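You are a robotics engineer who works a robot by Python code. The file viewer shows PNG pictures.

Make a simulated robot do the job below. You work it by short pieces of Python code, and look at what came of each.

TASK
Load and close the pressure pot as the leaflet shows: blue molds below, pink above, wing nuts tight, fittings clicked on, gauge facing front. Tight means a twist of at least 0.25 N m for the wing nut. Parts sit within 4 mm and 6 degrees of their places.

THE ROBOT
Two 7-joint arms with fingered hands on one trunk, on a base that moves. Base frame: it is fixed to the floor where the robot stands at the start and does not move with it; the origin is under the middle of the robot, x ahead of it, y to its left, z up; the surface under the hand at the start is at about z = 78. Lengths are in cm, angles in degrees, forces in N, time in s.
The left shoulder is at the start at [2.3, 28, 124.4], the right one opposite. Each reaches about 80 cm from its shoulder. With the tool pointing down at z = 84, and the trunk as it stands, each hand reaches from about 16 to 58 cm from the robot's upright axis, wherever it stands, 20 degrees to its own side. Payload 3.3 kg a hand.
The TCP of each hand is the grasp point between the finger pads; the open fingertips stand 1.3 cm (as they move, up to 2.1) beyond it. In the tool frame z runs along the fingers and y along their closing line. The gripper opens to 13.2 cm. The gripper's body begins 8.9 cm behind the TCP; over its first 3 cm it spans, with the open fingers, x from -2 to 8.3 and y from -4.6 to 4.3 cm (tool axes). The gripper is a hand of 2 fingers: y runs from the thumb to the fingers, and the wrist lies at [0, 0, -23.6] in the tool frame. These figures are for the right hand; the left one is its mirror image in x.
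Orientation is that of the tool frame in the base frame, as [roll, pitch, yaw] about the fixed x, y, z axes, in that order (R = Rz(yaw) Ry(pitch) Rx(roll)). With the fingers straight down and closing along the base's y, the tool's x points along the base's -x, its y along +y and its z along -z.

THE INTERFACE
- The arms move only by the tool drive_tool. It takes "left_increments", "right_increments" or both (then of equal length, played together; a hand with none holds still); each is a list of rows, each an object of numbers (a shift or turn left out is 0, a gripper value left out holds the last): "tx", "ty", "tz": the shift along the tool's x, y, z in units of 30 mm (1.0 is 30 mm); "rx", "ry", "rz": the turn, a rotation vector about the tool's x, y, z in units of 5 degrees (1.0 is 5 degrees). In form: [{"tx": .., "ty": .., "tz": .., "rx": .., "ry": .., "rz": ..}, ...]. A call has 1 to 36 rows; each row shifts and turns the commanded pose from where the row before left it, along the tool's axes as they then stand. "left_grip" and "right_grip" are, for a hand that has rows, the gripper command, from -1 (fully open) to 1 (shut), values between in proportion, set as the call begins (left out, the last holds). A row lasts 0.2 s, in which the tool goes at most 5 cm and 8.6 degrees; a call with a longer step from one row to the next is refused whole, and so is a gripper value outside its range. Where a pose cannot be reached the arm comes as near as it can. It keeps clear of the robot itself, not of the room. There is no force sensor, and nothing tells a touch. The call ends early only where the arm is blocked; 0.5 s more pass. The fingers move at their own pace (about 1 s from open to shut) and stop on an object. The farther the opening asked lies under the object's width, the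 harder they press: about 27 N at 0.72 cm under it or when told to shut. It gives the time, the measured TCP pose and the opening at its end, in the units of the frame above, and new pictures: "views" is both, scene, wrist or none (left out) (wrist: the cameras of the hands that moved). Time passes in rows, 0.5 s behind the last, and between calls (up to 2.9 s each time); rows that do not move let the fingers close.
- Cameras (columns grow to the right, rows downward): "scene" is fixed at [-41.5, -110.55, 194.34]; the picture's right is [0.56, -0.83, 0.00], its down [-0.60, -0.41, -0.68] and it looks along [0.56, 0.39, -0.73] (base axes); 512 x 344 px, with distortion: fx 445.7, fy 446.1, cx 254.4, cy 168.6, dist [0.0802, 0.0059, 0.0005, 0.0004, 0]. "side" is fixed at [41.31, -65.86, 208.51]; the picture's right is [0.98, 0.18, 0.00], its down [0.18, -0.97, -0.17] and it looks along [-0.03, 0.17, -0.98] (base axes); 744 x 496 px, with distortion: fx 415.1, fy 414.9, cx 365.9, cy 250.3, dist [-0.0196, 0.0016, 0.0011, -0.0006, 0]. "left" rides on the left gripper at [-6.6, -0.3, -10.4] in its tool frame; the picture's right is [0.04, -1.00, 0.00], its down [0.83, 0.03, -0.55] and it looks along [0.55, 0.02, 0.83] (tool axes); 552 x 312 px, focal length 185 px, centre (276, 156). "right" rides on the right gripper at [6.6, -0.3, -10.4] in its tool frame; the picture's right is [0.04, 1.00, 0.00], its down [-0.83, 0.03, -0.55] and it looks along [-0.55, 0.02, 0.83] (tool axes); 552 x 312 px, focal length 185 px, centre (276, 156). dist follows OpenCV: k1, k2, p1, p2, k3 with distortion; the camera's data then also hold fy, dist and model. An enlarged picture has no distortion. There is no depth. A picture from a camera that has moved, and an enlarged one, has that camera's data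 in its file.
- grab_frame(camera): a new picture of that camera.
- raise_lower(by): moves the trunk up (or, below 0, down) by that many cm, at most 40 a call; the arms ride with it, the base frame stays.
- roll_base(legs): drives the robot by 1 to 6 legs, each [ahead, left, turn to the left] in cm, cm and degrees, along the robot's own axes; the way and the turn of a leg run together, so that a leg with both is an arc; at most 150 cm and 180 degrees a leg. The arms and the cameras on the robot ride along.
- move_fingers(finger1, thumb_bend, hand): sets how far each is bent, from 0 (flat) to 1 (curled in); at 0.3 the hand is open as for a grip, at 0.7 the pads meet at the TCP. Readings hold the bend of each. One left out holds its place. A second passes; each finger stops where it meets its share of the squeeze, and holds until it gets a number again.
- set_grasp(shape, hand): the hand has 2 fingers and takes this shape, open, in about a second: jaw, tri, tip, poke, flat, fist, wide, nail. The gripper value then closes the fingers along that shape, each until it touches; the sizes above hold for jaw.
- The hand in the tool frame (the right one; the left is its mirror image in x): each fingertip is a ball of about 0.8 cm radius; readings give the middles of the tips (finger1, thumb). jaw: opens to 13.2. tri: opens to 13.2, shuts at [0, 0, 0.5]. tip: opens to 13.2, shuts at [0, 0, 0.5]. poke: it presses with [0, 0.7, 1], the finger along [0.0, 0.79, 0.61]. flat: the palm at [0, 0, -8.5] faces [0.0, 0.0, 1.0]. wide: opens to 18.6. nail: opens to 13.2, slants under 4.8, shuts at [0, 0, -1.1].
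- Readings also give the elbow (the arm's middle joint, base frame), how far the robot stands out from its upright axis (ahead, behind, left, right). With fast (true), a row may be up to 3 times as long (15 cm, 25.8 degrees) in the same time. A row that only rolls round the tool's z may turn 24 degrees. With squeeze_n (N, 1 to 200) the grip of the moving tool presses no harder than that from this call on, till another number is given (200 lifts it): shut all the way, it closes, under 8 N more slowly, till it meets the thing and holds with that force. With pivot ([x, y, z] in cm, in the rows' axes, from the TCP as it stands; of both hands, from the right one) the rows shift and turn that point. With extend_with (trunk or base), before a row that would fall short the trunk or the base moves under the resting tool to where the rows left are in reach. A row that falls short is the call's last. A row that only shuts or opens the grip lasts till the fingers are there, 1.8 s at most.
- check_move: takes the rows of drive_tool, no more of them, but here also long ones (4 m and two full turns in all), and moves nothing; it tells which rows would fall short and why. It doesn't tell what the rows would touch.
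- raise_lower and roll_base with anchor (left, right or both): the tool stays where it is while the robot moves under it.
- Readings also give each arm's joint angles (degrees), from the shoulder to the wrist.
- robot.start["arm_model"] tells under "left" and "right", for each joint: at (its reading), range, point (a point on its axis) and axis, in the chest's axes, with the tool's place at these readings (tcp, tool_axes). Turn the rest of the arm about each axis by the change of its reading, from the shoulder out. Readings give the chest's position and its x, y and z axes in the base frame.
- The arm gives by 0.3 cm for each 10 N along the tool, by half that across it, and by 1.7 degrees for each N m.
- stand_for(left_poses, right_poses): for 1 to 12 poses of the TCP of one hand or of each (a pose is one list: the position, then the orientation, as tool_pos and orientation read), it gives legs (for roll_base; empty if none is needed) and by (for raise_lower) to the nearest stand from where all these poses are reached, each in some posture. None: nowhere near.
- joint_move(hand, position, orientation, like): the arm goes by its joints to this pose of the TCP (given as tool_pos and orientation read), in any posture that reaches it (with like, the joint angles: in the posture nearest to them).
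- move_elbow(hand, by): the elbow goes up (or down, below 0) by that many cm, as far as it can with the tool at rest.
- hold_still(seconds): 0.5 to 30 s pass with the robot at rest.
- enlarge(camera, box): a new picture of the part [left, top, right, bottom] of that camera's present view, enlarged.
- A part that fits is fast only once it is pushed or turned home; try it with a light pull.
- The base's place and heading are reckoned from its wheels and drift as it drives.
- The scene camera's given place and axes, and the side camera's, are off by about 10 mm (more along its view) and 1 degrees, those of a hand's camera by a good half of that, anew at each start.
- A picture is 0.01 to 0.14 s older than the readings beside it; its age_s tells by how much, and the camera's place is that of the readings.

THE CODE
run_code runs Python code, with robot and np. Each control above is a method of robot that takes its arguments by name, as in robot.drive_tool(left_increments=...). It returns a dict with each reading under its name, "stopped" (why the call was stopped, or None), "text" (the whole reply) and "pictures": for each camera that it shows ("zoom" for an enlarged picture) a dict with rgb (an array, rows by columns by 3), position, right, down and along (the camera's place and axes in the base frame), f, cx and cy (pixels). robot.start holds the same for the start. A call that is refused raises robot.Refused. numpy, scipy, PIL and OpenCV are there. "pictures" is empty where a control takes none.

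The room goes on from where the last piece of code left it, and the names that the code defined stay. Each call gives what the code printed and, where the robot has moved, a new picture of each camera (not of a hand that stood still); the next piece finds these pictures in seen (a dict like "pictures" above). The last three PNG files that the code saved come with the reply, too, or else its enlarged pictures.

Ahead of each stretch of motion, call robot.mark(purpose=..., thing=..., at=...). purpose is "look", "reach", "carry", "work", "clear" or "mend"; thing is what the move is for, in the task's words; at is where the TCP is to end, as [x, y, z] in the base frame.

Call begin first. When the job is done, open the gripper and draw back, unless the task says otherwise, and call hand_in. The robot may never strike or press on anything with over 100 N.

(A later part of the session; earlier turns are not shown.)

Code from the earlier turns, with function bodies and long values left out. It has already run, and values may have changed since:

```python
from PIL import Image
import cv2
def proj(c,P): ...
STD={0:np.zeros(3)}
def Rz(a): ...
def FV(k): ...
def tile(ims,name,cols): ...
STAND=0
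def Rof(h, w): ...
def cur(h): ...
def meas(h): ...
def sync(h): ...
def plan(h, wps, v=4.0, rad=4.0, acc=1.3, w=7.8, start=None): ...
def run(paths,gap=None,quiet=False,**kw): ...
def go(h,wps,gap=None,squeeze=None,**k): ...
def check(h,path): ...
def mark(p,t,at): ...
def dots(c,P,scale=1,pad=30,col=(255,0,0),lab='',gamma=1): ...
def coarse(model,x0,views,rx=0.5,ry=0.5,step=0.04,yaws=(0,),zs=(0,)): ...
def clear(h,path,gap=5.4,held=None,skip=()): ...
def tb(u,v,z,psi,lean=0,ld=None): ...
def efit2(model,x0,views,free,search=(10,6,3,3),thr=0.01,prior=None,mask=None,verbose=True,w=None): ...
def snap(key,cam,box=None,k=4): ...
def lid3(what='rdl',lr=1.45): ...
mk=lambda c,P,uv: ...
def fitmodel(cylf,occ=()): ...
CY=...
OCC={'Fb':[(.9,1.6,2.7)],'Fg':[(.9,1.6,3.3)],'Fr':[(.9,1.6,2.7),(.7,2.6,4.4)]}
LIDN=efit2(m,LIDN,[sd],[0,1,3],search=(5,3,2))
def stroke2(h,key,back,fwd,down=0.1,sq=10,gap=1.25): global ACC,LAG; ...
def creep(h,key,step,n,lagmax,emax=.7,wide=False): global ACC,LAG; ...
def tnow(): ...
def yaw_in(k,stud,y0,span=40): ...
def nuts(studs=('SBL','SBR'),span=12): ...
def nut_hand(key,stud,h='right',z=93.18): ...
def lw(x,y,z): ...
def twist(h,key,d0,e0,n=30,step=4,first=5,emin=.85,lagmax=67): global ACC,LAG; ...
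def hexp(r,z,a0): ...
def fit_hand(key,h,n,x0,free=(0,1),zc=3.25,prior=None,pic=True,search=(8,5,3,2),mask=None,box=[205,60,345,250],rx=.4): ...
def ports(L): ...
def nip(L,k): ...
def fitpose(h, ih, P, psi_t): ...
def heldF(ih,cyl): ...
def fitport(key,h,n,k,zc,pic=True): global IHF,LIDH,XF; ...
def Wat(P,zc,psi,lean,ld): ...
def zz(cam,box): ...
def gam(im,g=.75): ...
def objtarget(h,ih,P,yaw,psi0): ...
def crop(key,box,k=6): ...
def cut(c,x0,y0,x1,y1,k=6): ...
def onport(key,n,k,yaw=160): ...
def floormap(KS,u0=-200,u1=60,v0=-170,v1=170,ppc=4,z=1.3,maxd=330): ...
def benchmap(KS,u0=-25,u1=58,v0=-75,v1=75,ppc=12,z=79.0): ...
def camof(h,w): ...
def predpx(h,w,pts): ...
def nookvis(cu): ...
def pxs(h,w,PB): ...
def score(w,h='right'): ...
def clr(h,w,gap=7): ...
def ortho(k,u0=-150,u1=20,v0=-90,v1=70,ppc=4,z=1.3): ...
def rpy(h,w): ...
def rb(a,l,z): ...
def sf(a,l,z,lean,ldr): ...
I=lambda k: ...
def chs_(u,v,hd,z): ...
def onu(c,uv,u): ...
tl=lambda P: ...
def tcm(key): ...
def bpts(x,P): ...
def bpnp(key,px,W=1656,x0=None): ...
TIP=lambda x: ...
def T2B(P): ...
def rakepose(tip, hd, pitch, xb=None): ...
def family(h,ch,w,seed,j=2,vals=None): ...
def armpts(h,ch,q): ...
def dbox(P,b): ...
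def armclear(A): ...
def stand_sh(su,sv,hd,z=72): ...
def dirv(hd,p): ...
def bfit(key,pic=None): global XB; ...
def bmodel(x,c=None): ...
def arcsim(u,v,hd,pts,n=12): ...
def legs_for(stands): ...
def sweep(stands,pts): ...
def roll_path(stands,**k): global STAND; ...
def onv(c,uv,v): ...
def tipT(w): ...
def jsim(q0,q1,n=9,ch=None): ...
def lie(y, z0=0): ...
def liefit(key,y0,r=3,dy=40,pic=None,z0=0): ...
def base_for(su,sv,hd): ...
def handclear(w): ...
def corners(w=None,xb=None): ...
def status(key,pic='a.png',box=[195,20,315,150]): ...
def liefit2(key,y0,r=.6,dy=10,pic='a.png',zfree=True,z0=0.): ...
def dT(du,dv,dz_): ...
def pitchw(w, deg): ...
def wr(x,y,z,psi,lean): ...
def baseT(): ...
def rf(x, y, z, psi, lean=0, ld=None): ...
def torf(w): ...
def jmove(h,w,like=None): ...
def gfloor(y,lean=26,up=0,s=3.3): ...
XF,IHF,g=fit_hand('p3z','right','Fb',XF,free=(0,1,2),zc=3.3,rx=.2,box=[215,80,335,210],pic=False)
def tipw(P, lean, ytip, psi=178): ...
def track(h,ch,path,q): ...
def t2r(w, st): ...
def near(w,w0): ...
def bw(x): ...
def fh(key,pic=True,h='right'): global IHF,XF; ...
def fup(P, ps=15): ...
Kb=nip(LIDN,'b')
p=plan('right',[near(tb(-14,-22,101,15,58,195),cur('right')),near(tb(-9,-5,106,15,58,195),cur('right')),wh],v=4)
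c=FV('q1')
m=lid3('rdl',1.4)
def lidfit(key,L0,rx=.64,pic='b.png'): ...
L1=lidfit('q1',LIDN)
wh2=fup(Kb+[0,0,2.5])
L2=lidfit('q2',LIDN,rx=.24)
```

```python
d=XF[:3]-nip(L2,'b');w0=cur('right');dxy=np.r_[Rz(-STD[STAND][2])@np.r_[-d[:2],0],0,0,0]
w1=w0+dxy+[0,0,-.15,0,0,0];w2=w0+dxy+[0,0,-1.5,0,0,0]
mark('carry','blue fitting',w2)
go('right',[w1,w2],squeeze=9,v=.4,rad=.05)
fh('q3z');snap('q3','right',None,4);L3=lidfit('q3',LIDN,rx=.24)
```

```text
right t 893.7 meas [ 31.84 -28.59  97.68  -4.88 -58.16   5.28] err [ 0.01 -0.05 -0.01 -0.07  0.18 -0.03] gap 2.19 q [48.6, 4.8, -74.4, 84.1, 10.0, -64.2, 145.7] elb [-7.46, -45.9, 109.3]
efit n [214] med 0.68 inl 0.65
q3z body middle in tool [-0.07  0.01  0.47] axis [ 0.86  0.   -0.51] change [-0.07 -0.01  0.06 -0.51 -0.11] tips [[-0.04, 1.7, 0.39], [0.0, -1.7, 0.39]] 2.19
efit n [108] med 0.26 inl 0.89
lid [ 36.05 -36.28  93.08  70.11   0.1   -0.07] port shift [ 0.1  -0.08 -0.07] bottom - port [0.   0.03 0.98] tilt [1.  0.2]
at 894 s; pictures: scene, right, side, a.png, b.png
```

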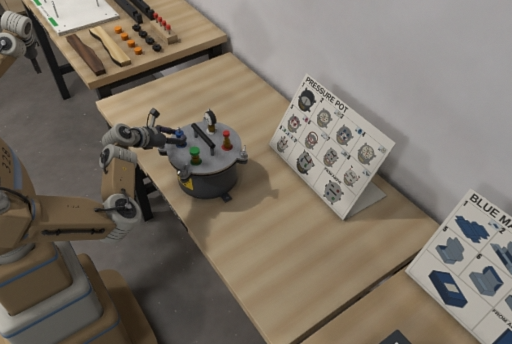

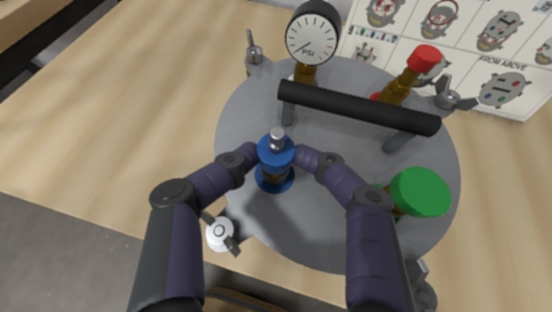

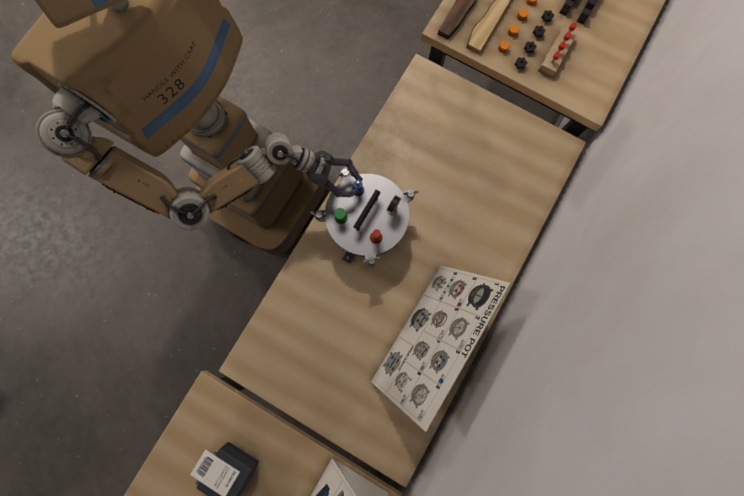

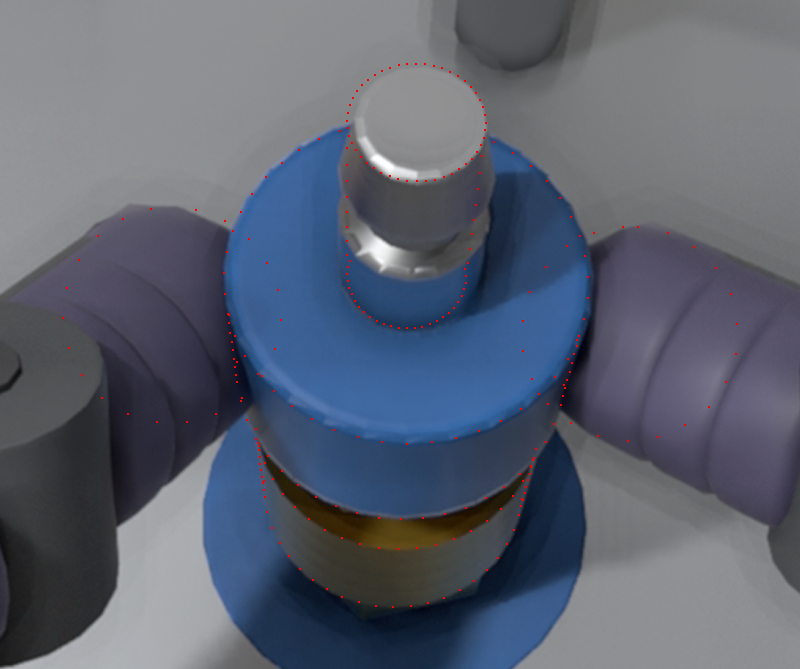

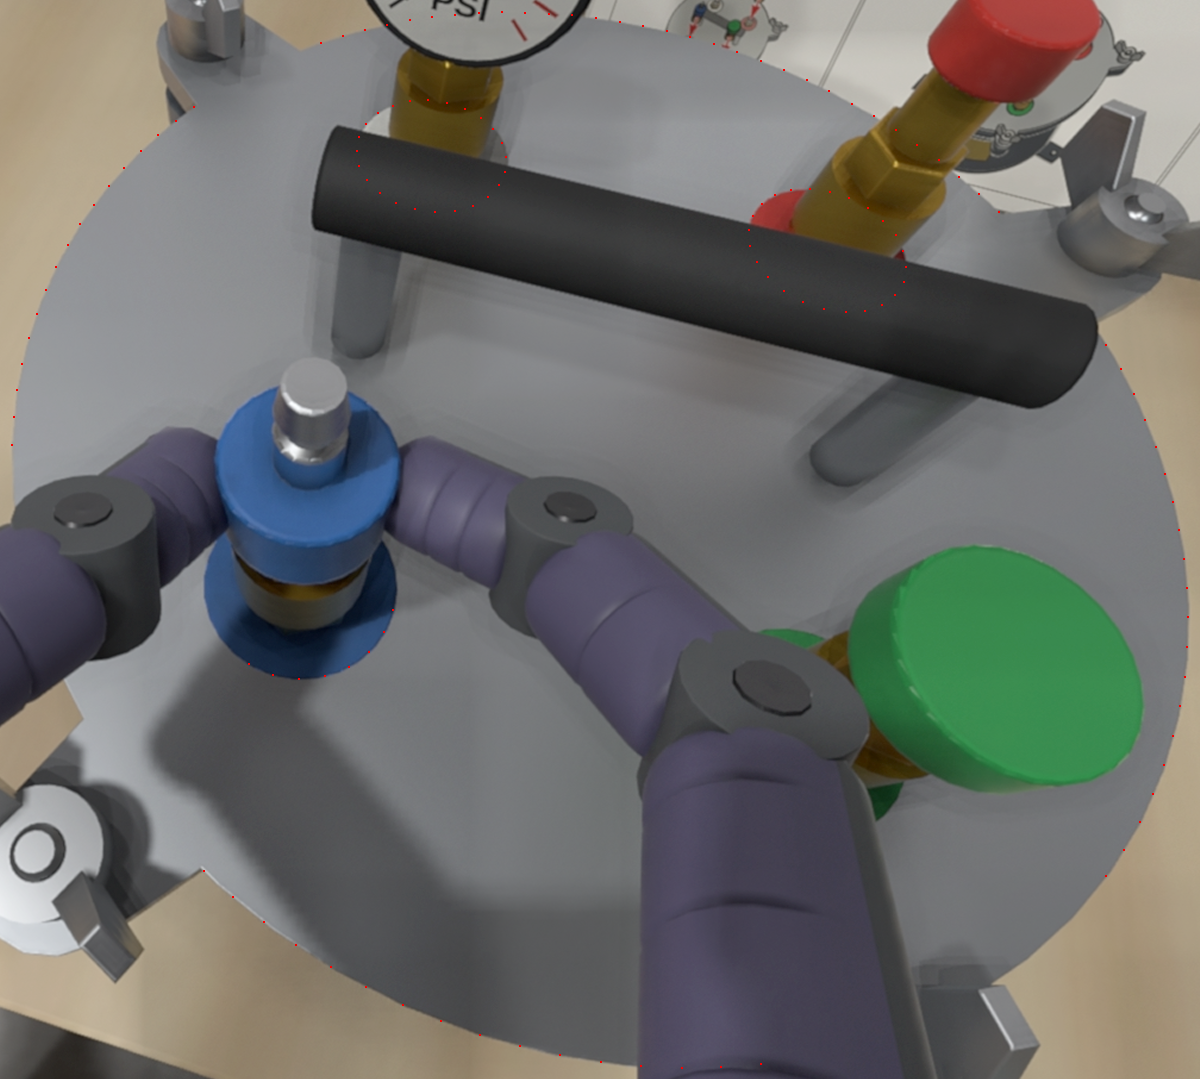

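```python
import linecache
ks=[k for k in linecache.cache if k.startswith('code')];ks.sort(key=lambda k:int(k[4:]) if k[4:].isdigit() else 0)
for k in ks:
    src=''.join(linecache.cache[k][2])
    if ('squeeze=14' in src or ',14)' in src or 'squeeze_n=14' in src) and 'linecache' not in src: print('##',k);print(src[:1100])
```

```text
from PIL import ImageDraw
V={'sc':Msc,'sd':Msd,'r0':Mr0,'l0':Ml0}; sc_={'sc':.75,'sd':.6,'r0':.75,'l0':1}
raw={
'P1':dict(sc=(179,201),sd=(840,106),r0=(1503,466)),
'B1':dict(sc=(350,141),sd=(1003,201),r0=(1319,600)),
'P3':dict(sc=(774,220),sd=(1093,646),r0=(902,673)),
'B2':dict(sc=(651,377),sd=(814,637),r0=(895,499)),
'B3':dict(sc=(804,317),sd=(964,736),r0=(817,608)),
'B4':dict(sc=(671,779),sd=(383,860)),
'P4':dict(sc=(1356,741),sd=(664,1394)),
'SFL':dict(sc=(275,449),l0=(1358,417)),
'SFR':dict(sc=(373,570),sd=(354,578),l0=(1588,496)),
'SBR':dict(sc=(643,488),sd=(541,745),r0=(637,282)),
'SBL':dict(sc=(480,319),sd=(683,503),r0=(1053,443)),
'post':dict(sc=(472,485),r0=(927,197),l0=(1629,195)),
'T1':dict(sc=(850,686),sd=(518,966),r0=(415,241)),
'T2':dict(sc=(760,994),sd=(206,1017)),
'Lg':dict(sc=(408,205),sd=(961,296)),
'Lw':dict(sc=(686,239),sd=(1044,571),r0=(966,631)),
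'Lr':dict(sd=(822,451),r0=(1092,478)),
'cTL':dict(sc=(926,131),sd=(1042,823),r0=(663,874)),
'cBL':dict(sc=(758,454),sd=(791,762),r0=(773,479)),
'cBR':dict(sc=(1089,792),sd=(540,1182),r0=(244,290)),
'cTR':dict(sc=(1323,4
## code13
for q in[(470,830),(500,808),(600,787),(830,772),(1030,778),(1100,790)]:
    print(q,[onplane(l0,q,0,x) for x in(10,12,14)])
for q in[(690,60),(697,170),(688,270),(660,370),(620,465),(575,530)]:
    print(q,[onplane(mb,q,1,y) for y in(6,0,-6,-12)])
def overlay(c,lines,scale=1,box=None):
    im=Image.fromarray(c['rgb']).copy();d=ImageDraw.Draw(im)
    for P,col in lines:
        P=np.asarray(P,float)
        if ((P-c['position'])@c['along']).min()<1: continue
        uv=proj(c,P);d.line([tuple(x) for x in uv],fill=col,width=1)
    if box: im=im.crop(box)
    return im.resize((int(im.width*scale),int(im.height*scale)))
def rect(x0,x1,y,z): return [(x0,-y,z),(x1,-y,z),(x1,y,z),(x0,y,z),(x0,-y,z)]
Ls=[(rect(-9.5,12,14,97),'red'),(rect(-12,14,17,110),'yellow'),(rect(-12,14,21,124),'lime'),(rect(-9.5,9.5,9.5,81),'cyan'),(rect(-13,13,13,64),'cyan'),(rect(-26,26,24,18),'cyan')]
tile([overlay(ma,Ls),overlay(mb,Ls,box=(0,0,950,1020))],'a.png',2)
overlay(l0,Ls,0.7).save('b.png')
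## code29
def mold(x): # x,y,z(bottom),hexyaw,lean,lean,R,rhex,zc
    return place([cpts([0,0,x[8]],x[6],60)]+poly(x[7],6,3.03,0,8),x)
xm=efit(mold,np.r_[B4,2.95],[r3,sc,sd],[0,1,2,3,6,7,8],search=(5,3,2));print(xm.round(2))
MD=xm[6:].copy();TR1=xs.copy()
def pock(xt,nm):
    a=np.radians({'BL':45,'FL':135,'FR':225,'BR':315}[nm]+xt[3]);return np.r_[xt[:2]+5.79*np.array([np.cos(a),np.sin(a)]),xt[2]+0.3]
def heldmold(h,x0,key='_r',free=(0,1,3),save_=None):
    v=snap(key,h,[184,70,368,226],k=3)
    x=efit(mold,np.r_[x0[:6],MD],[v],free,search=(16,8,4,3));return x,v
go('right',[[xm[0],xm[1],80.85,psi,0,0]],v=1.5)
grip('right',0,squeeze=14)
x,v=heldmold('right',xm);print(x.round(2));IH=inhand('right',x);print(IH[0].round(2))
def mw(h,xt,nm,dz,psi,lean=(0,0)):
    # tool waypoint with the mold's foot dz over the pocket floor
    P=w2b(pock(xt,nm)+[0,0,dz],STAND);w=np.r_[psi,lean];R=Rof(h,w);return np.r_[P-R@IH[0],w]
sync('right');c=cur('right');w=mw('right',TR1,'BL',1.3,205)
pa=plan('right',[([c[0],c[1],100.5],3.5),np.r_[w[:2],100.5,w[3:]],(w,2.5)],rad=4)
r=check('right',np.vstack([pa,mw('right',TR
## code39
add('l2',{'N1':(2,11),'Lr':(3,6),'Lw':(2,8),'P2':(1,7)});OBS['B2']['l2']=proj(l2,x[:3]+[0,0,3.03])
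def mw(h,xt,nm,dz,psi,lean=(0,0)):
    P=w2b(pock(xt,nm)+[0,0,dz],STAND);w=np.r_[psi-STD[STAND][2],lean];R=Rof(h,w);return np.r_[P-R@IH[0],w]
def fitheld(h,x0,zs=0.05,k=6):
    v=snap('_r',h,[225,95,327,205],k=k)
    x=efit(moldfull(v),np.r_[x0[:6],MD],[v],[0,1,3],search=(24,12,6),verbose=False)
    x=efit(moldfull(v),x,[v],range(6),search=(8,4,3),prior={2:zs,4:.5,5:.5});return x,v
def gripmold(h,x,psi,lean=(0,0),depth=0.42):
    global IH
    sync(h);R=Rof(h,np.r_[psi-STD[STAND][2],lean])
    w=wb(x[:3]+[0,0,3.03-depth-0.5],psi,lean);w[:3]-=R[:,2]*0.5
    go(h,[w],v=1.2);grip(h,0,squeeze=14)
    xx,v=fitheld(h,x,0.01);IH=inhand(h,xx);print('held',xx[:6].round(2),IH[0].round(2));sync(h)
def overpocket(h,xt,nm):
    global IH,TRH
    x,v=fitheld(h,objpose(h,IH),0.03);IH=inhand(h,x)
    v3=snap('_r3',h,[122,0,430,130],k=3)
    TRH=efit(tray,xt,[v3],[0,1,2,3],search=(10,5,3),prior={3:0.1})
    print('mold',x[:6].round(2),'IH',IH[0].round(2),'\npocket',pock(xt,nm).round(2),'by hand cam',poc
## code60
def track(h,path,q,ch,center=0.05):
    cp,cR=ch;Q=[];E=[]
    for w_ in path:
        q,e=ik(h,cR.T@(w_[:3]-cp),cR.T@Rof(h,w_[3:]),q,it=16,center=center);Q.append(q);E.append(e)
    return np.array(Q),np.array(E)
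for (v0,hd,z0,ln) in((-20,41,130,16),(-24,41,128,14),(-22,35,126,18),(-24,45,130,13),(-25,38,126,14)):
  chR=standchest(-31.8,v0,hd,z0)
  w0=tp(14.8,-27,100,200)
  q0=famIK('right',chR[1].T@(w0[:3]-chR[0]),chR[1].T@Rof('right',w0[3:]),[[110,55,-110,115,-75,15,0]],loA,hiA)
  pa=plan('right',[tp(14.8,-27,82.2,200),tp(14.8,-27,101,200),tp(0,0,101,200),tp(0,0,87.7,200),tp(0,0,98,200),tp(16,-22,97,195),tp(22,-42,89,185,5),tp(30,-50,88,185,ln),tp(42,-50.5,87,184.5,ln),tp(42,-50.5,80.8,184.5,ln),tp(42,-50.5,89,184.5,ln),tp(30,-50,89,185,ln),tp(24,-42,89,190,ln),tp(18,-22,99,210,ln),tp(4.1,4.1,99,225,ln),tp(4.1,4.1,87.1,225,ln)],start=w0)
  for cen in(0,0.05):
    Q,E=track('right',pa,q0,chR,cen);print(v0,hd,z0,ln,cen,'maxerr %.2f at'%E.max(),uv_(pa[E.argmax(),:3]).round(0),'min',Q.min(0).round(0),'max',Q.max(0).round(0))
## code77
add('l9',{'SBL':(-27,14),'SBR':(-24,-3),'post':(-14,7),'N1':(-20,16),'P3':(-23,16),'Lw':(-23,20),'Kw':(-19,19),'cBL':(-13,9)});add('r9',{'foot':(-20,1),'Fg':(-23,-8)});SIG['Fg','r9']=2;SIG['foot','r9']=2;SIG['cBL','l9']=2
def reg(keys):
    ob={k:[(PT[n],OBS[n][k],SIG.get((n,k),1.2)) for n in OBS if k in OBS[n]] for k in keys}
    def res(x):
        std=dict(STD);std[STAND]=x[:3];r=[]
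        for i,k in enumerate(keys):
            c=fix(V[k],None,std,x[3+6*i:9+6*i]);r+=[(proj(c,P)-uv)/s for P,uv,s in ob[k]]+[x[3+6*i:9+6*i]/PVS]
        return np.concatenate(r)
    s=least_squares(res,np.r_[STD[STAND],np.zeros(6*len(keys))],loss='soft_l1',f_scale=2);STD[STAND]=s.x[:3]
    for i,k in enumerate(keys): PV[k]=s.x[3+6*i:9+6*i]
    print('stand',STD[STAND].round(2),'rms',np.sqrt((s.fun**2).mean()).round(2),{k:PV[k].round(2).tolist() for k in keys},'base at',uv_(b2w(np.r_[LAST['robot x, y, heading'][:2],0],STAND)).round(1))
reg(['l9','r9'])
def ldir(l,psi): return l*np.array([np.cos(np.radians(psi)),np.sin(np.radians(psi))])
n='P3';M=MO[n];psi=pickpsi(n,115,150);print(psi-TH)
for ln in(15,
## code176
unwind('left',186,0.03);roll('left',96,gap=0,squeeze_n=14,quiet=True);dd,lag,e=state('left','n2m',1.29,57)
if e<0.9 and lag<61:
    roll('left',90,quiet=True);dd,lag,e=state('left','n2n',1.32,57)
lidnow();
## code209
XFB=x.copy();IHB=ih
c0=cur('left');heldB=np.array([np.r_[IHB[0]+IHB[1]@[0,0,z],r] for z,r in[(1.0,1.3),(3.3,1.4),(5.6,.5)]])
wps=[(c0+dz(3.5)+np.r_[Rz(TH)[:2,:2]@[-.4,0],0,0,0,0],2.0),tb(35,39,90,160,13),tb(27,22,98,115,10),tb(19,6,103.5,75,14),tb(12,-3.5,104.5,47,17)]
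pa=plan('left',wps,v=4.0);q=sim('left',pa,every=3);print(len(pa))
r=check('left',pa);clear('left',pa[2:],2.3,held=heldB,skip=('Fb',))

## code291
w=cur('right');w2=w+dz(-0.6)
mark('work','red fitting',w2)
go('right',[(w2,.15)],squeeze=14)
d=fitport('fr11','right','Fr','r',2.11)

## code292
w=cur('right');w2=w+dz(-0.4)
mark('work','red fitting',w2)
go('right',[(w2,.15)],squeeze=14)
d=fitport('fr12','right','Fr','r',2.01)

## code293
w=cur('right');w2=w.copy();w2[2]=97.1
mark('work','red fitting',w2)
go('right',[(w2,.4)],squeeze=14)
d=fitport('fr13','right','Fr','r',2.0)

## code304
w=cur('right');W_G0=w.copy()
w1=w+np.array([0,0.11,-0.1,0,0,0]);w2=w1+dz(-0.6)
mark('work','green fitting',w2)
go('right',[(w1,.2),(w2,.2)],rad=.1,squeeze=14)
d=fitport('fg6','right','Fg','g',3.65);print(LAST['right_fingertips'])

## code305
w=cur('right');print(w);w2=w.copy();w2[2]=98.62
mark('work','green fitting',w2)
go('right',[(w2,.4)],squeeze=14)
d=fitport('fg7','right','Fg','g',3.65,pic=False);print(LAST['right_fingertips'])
at 894 s; pictures: none, as the robot has not moved
```

```python
W0=cur('right');M0=meas('right');w2=W0+[0,0,-.7,0,0,0]
mark('work','blue fitting',w2)
go('right',[(w2,.15)],gap=1.8,squeeze=14)
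fh('q4z');snap('q4','right',None,4);L4=lidfit('q4',LIDN,rx=.24,pic=None)
```

```text
right t 895.2 meas [ 31.75 -28.5   97.32  -4.72 -58.48   5.08] err [-0.08  0.04  0.33  0.08 -0.14 -0.22] gap 1.99 q [48.5, 4.8, -75.1, 83.5, 10.8, -63.4, 145.7] elb [-7.67, -46.12, 108.94]
efit n [212] med 0.7 inl 0.62
q4z body middle in tool [-0.04  0.05  0.52] axis [ 0.859  0.001 -0.512] change [0.03 0.04 0.05 0.13 0.06] tips [[0.04, 1.72, 0.53], [0.0, -1.7, 0.39]] 1.99
efit n [110] med 0.26 inl 0.85
lid [ 36.05 -36.17  93.07  70.26  -0.01  -0.08] port shift [ 0.08  0.02 -0.09] bottom - port [ 0.02 -0.01  0.63] tilt [0.5 0.1]
at 895 s; pictures: scene, right, side, a.png
```

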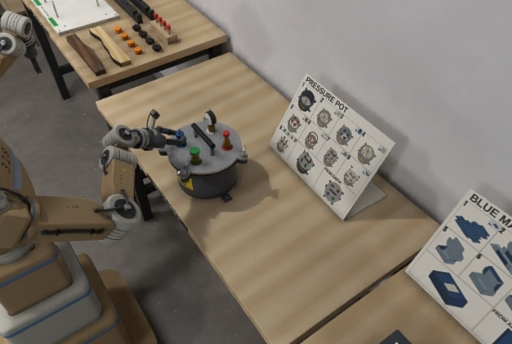

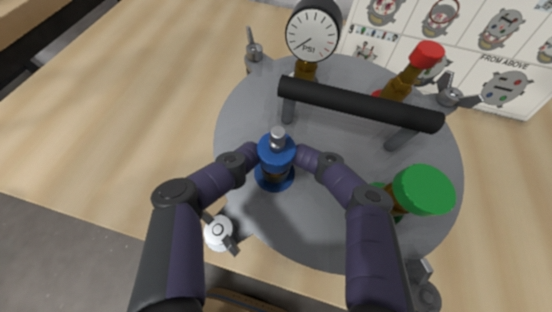

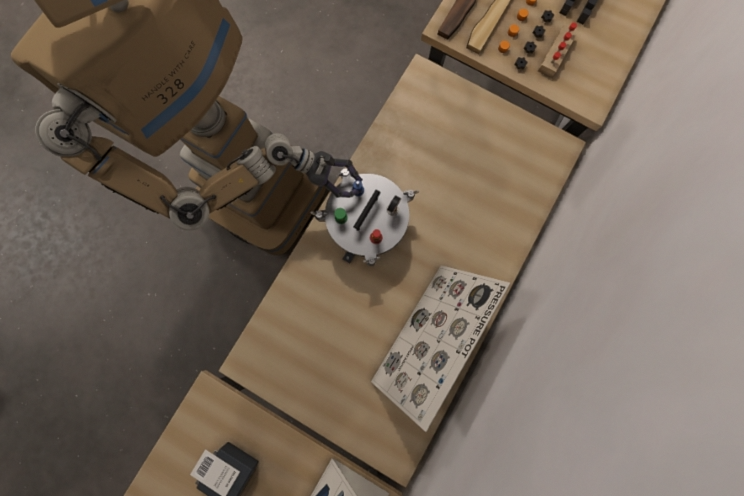

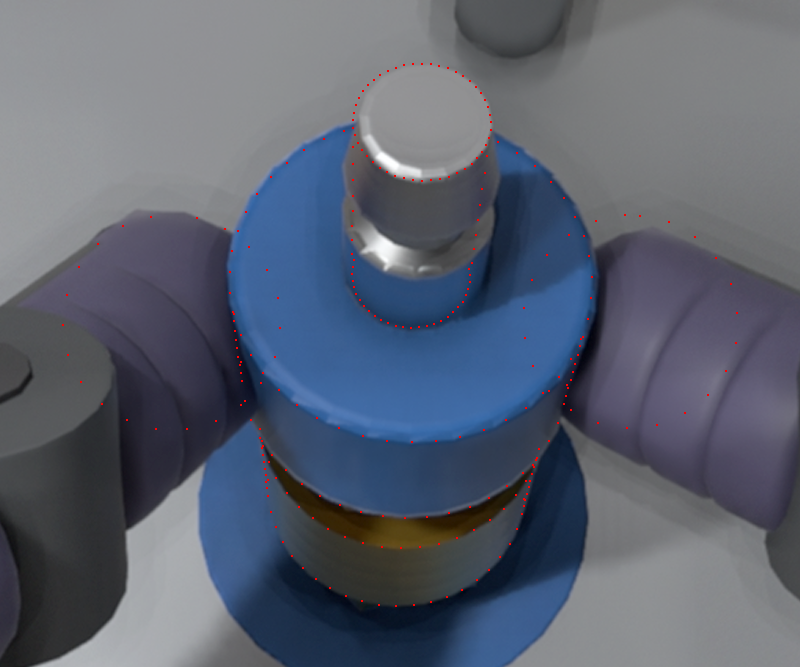

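```python
w2=cur('right');w2[2]=97.86
mark('work','blue fitting',w2)
go('right',[(w2,.35)],squeeze=14)
fh('q5z');snap('q5','right',None,4);L5=lidfit('q5',LIDN,rx=.24,pic=None)
```

```text
right t 896.3 meas [ 31.68 -28.55  97.69  -4.79 -57.96   5.3 ] err [-0.15 -0.01 -0.17  0.02  0.38 -0.01] gap 1.92 q [48.4, 4.7, -74.0, 84.1, 10.0, -64.3, 145.2] elb [-7.77, -45.82, 108.97]
efit n [213] med 0.73 inl 0.63
q5z body middle in tool [-0.31  0.04  0.67] axis [ 0.856  0.009 -0.516] change [-0.27 -0.01  0.14  0.3   0.55] tips [[0.04, 1.72, 0.53], [0.08, -1.69, 0.51]] 1.92
efit n [111] med 0.25 inl 0.84
lid [ 35.92 -36.21  93.18  70.11   0.07  -0.12] port shift [-0.04 -0.    0.03] bottom - port [ 0.03 -0.01  0.58] tilt [ 0.7 -0.2]
at 896 s; pictures: scene, side, a.png
```

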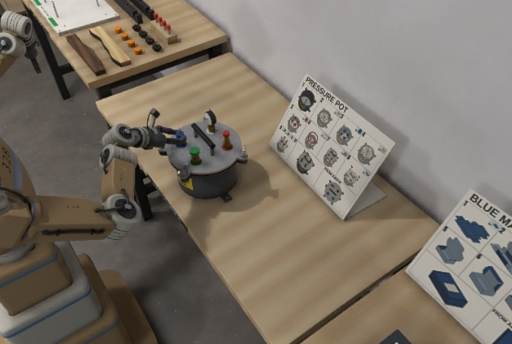

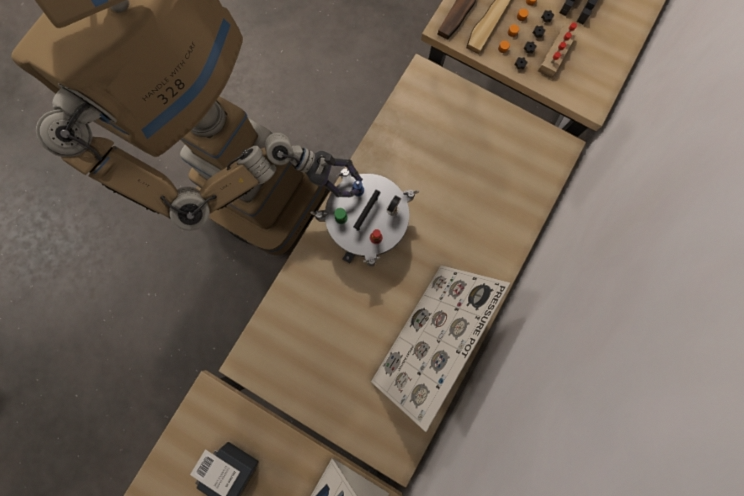

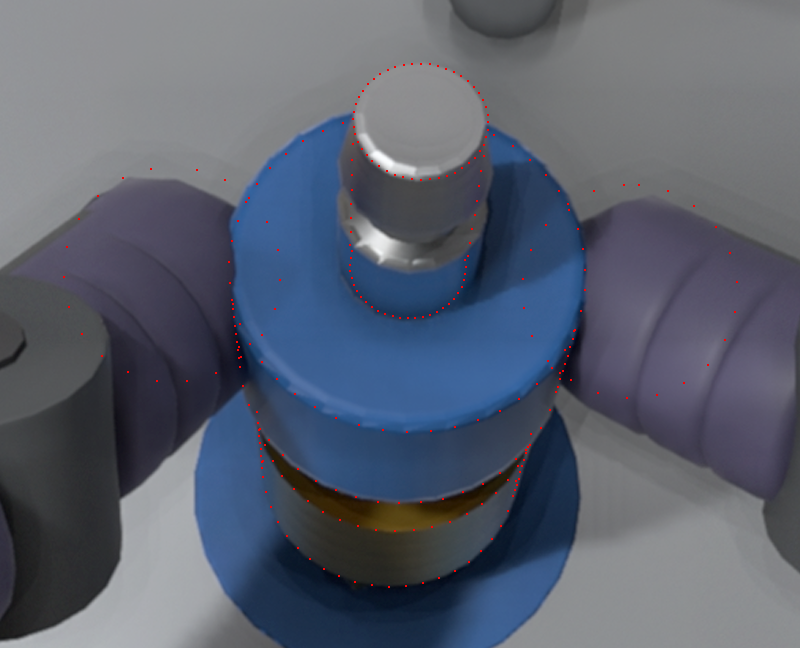

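```python
w0=cur('right');w0[2]-=.1;R=Rof('right',w0[3:]);b=np.r_[-R[:,2],0,0,0]
w1=w0+3.5*b+[0,0,1.5,0,0,0];w2=near(tb(-24,-3,108,12,58,192),w0)
p=np.vstack([w0,w0,plan('right',[(w1,1.8),w2],v=3.5,rad=2,start=w0)])
clear('right',p,gap=4.2);r=check('right',p);assert 'every row' in r['text']
mark('clear','blue fitting',w2)
run({'right':p},{'right':4.2},squeeze_n=9)
snap('f1','right',None,3.5);gam(I('f1'),.8).save('a.png')
print(nuts(('SFR','SFL','SBL','SBR')))
```

```text
clear {'pot': (2.3, 0, [-6.0, 5.0, 98.0]), 'handle': (3.2, 1, [-6.0, 5.0, 98.0]), 'nutFR': (4.7, 5, [-6.0, 5.0, 98.0]), 'nutFL': (1.6, 2, [-6.0, 5.0, 98.0]), 'Fg': (2.0, 5, [-6.0, 5.0, 98.0])}
check 12 every row is in reach
right fingertips at the last pose, as now bent (base frame): [[12.4, -31.4, 107.8], [12.9, -28.0, 107.8]]
right t 899.1 meas [ 12.17 -29.68 108.2   -7.77 -57.24   8.  ] err [-0.21 -0.03  0.2   0.22  0.19 -0.07] gap 4.09 q [63.2, 18.2, -92.4, 139.2, 11.7, -110.9, 165.5] elb [-7.14, -53.08, 115.05]
   t 899.1 {'SFR': 4.2, 'SFL': 43.4, 'SBL': 16.8, 'SBR': 25.4}
{'SFR': 4.2, 'SFL': 43.4, 'SBL': 16.8, 'SBR': 25.4}
at 899 s; pictures: scene, right, side, a.png
```

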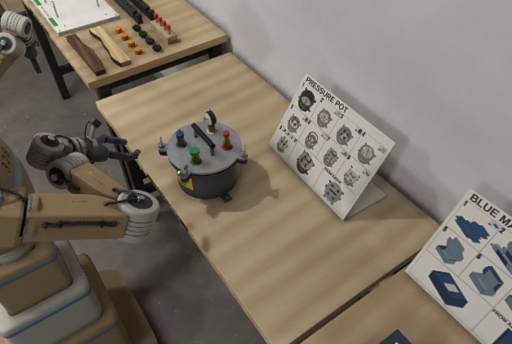

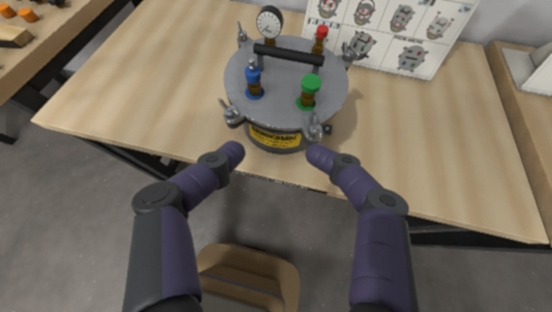

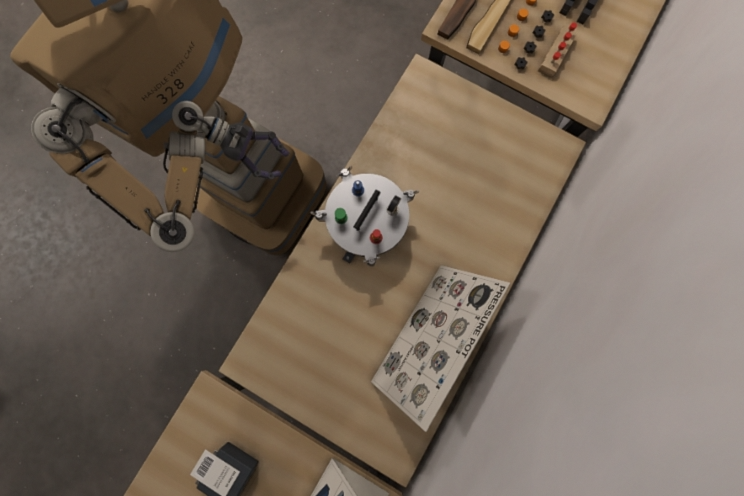

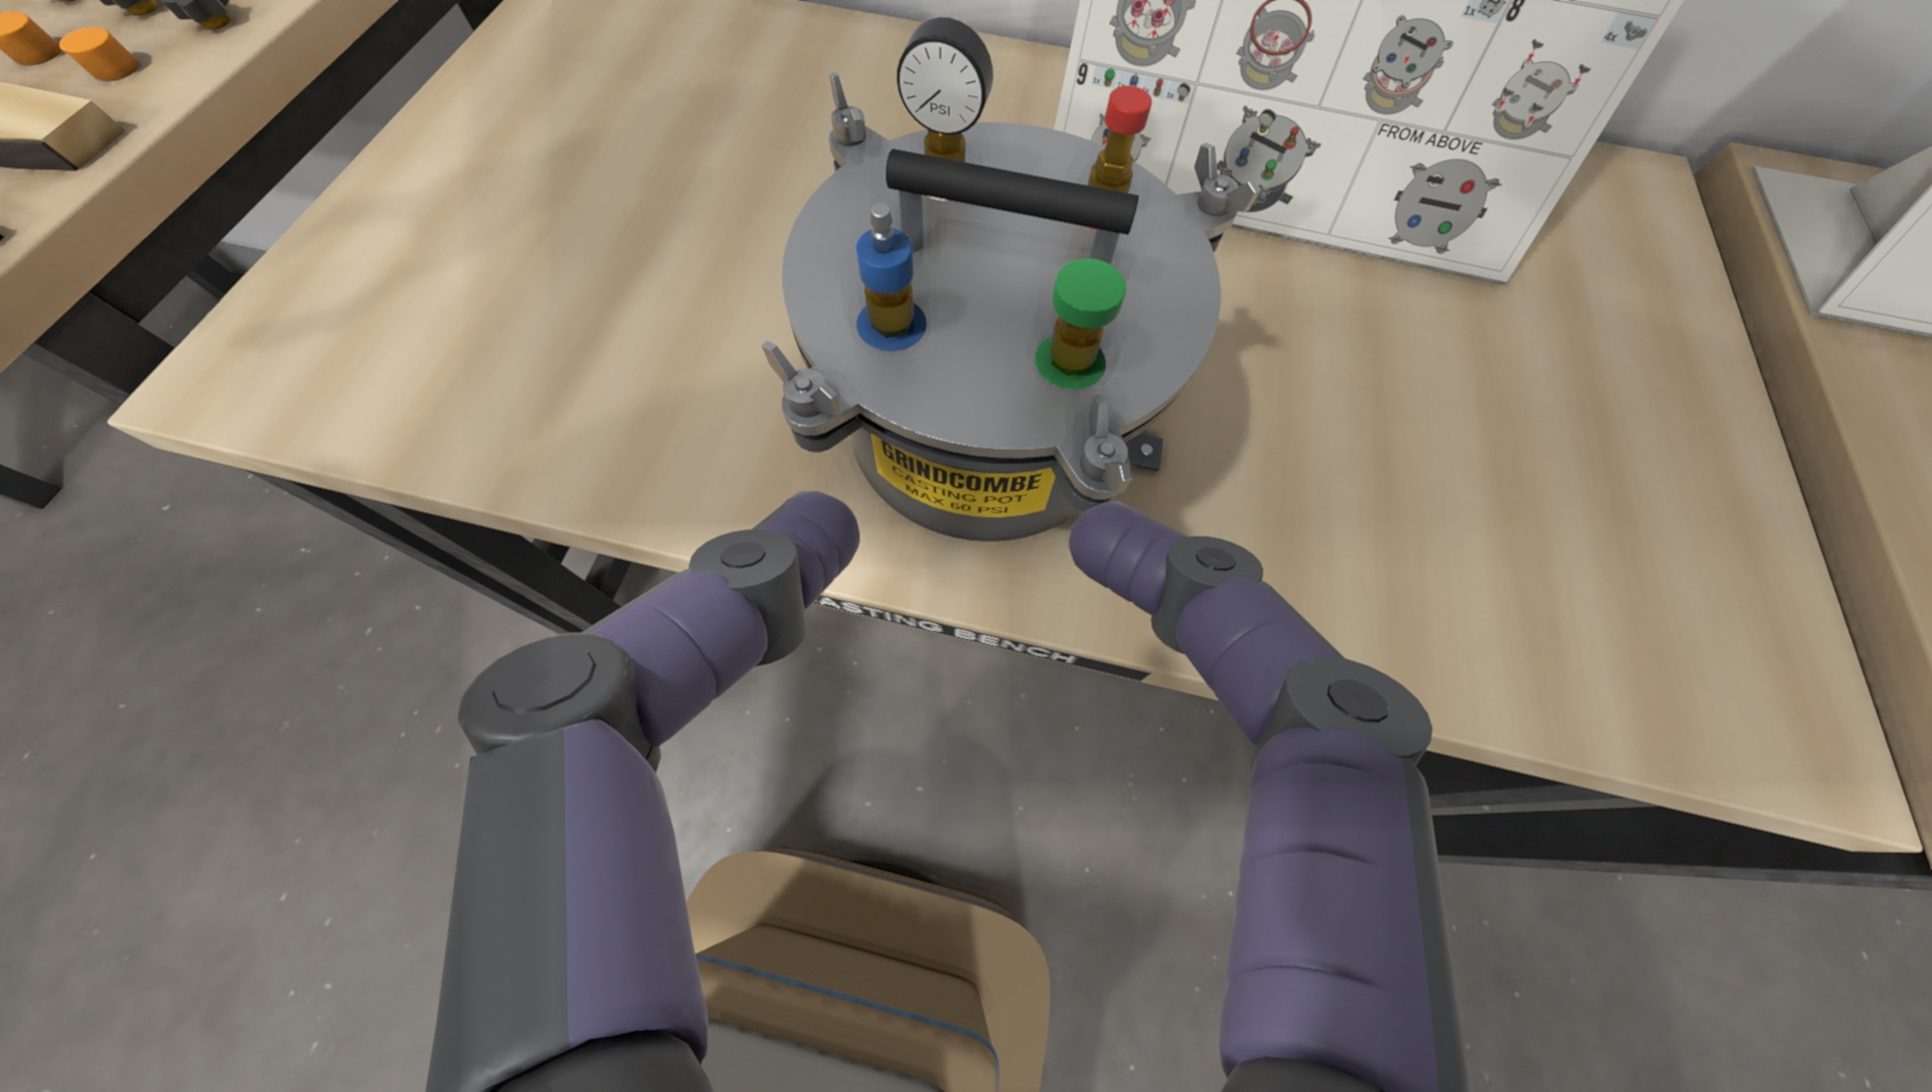

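```python
snap('f2','right',None,4);snap('f2z','right',[230,0,345,115],6);ims=[]
for n,k in(('Fb','b'),('Fg','g'),('Fr','r'),('Fw','w')):
    try: x,im=onport('f2',n,k);ims.append(im)
    except Exception as e: print(n,e)
tile(ims,'a.png',4)
s0=robot.start['pictures']['side']['rgb'];s1=robot.grab_frame(camera='side')['pictures']['side']['rgb']
c0=robot.start['pictures']['scene']['rgb'];c1=robot.grab_frame(camera='scene')['pictures']['scene']['rgb']
up=lambda a,k:Image.fromarray(np.ascontiguousarray(a)).resize((a.shape[1]*k,a.shape[0]*k),Image.BICUBIC)
tile([up(s0[:110,410:620],4),up(s1[:110,410:620],4),up(c0[:105,20:230],4),up(c1[:105,20:230],4)],'b.png',2)
tile([up(s0,1),up(s1,1)],'c.png',2)
```

```text
f2 [ 0.04 -0.03  0.73] yaw to lid -0.1
f2 [-0.06  0.02  0.81] yaw to lid -0.1
f2 [-0.03  0.01  0.77] yaw to lid -0.1
f2 [-0.26 -0.01  0.9 ] yaw to lid -1.6
at 899 s; pictures: a.png, b.png, c.png
```

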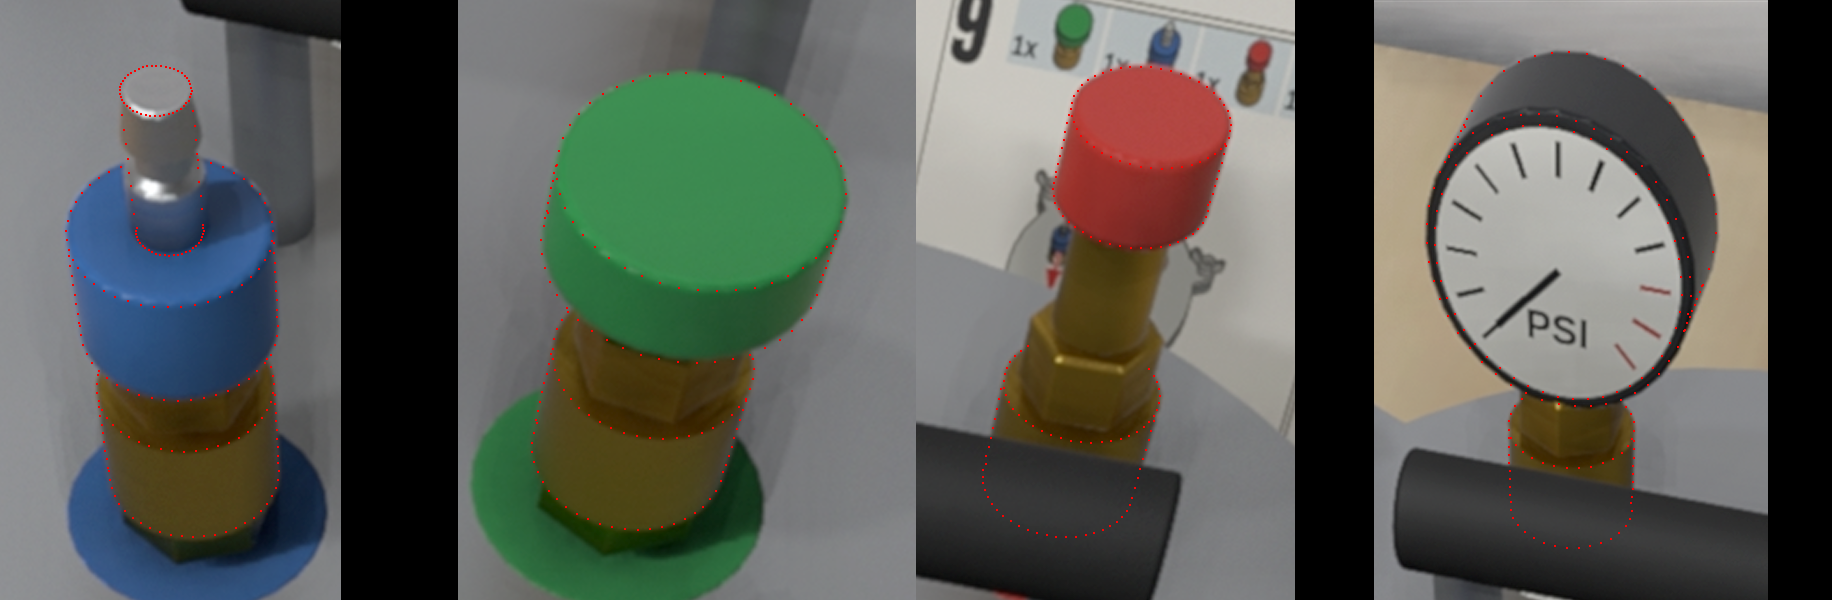

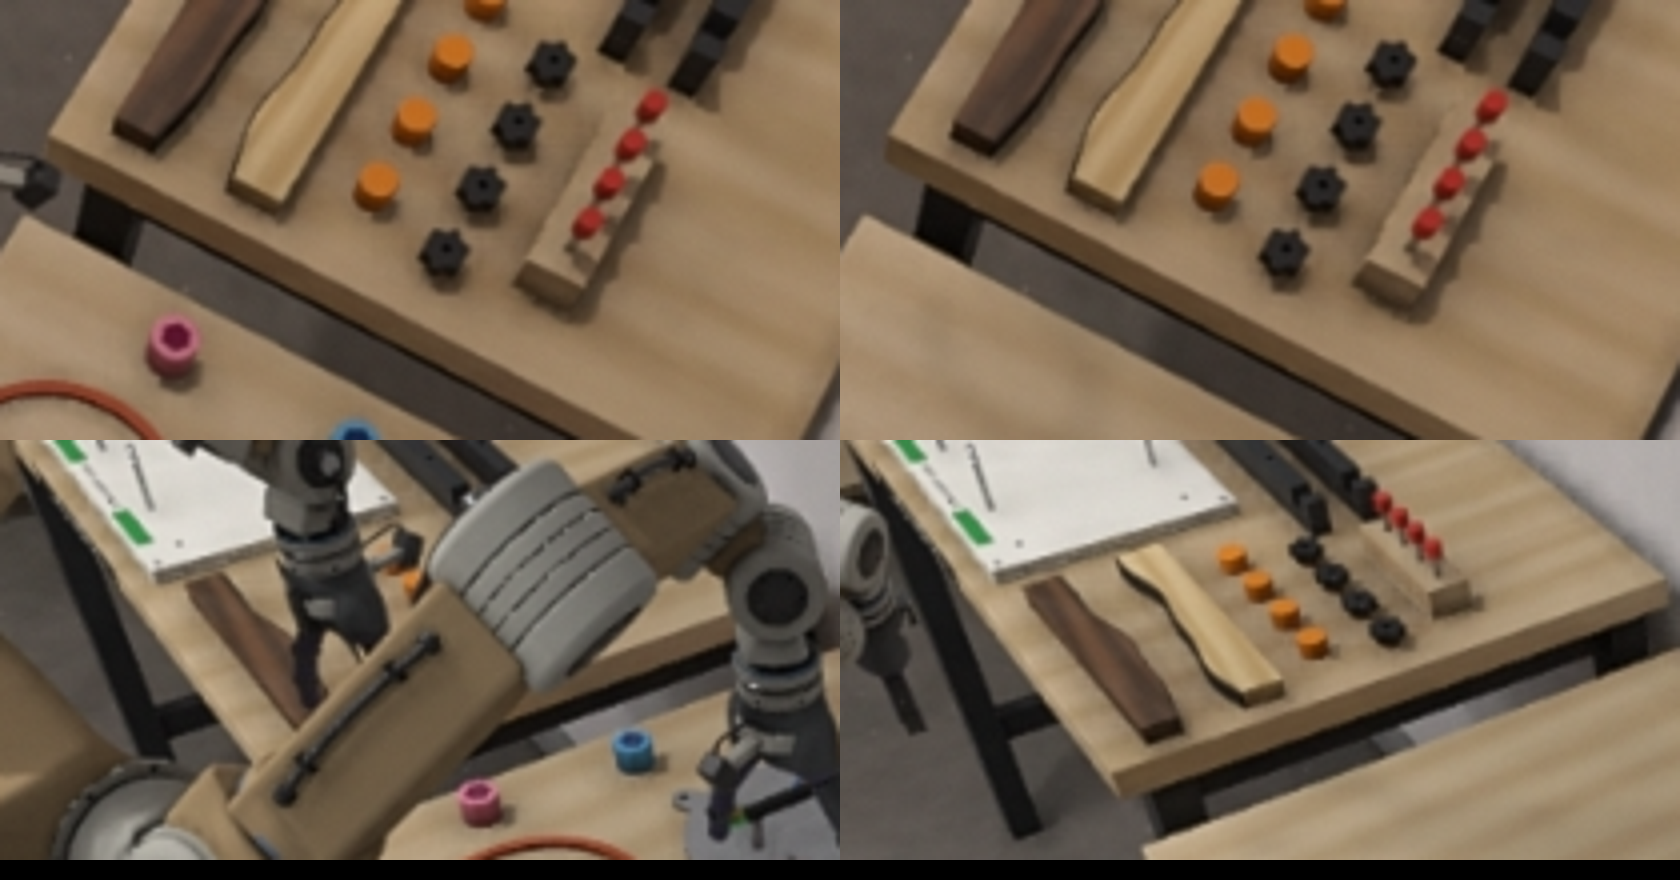

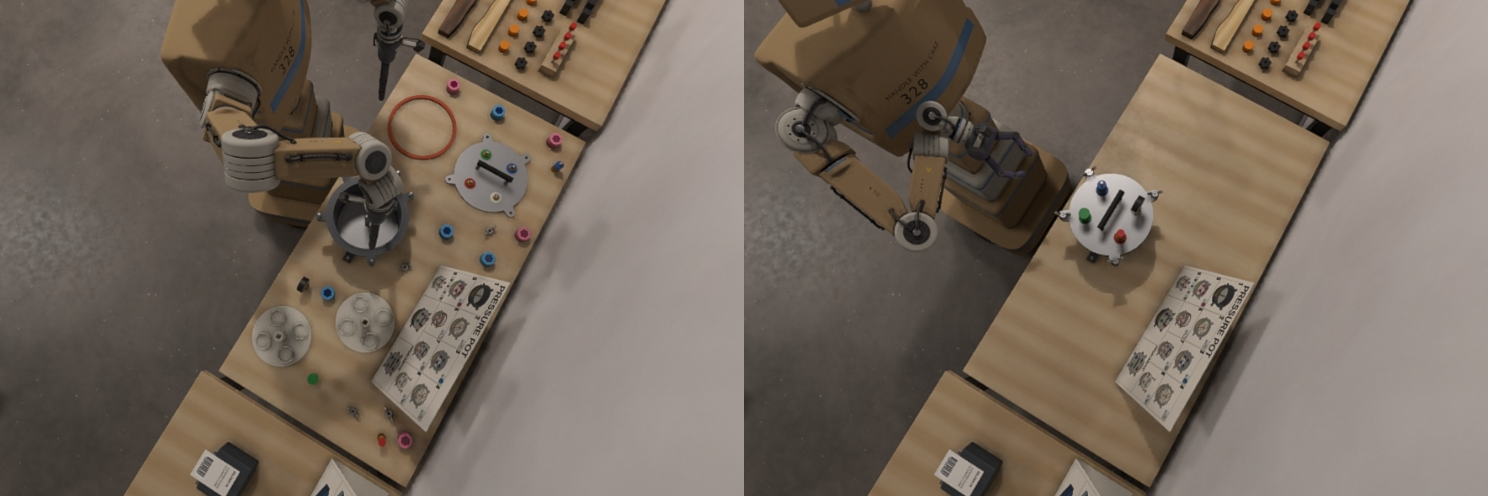

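Request:
hand_in()

```text
Handed in.
```

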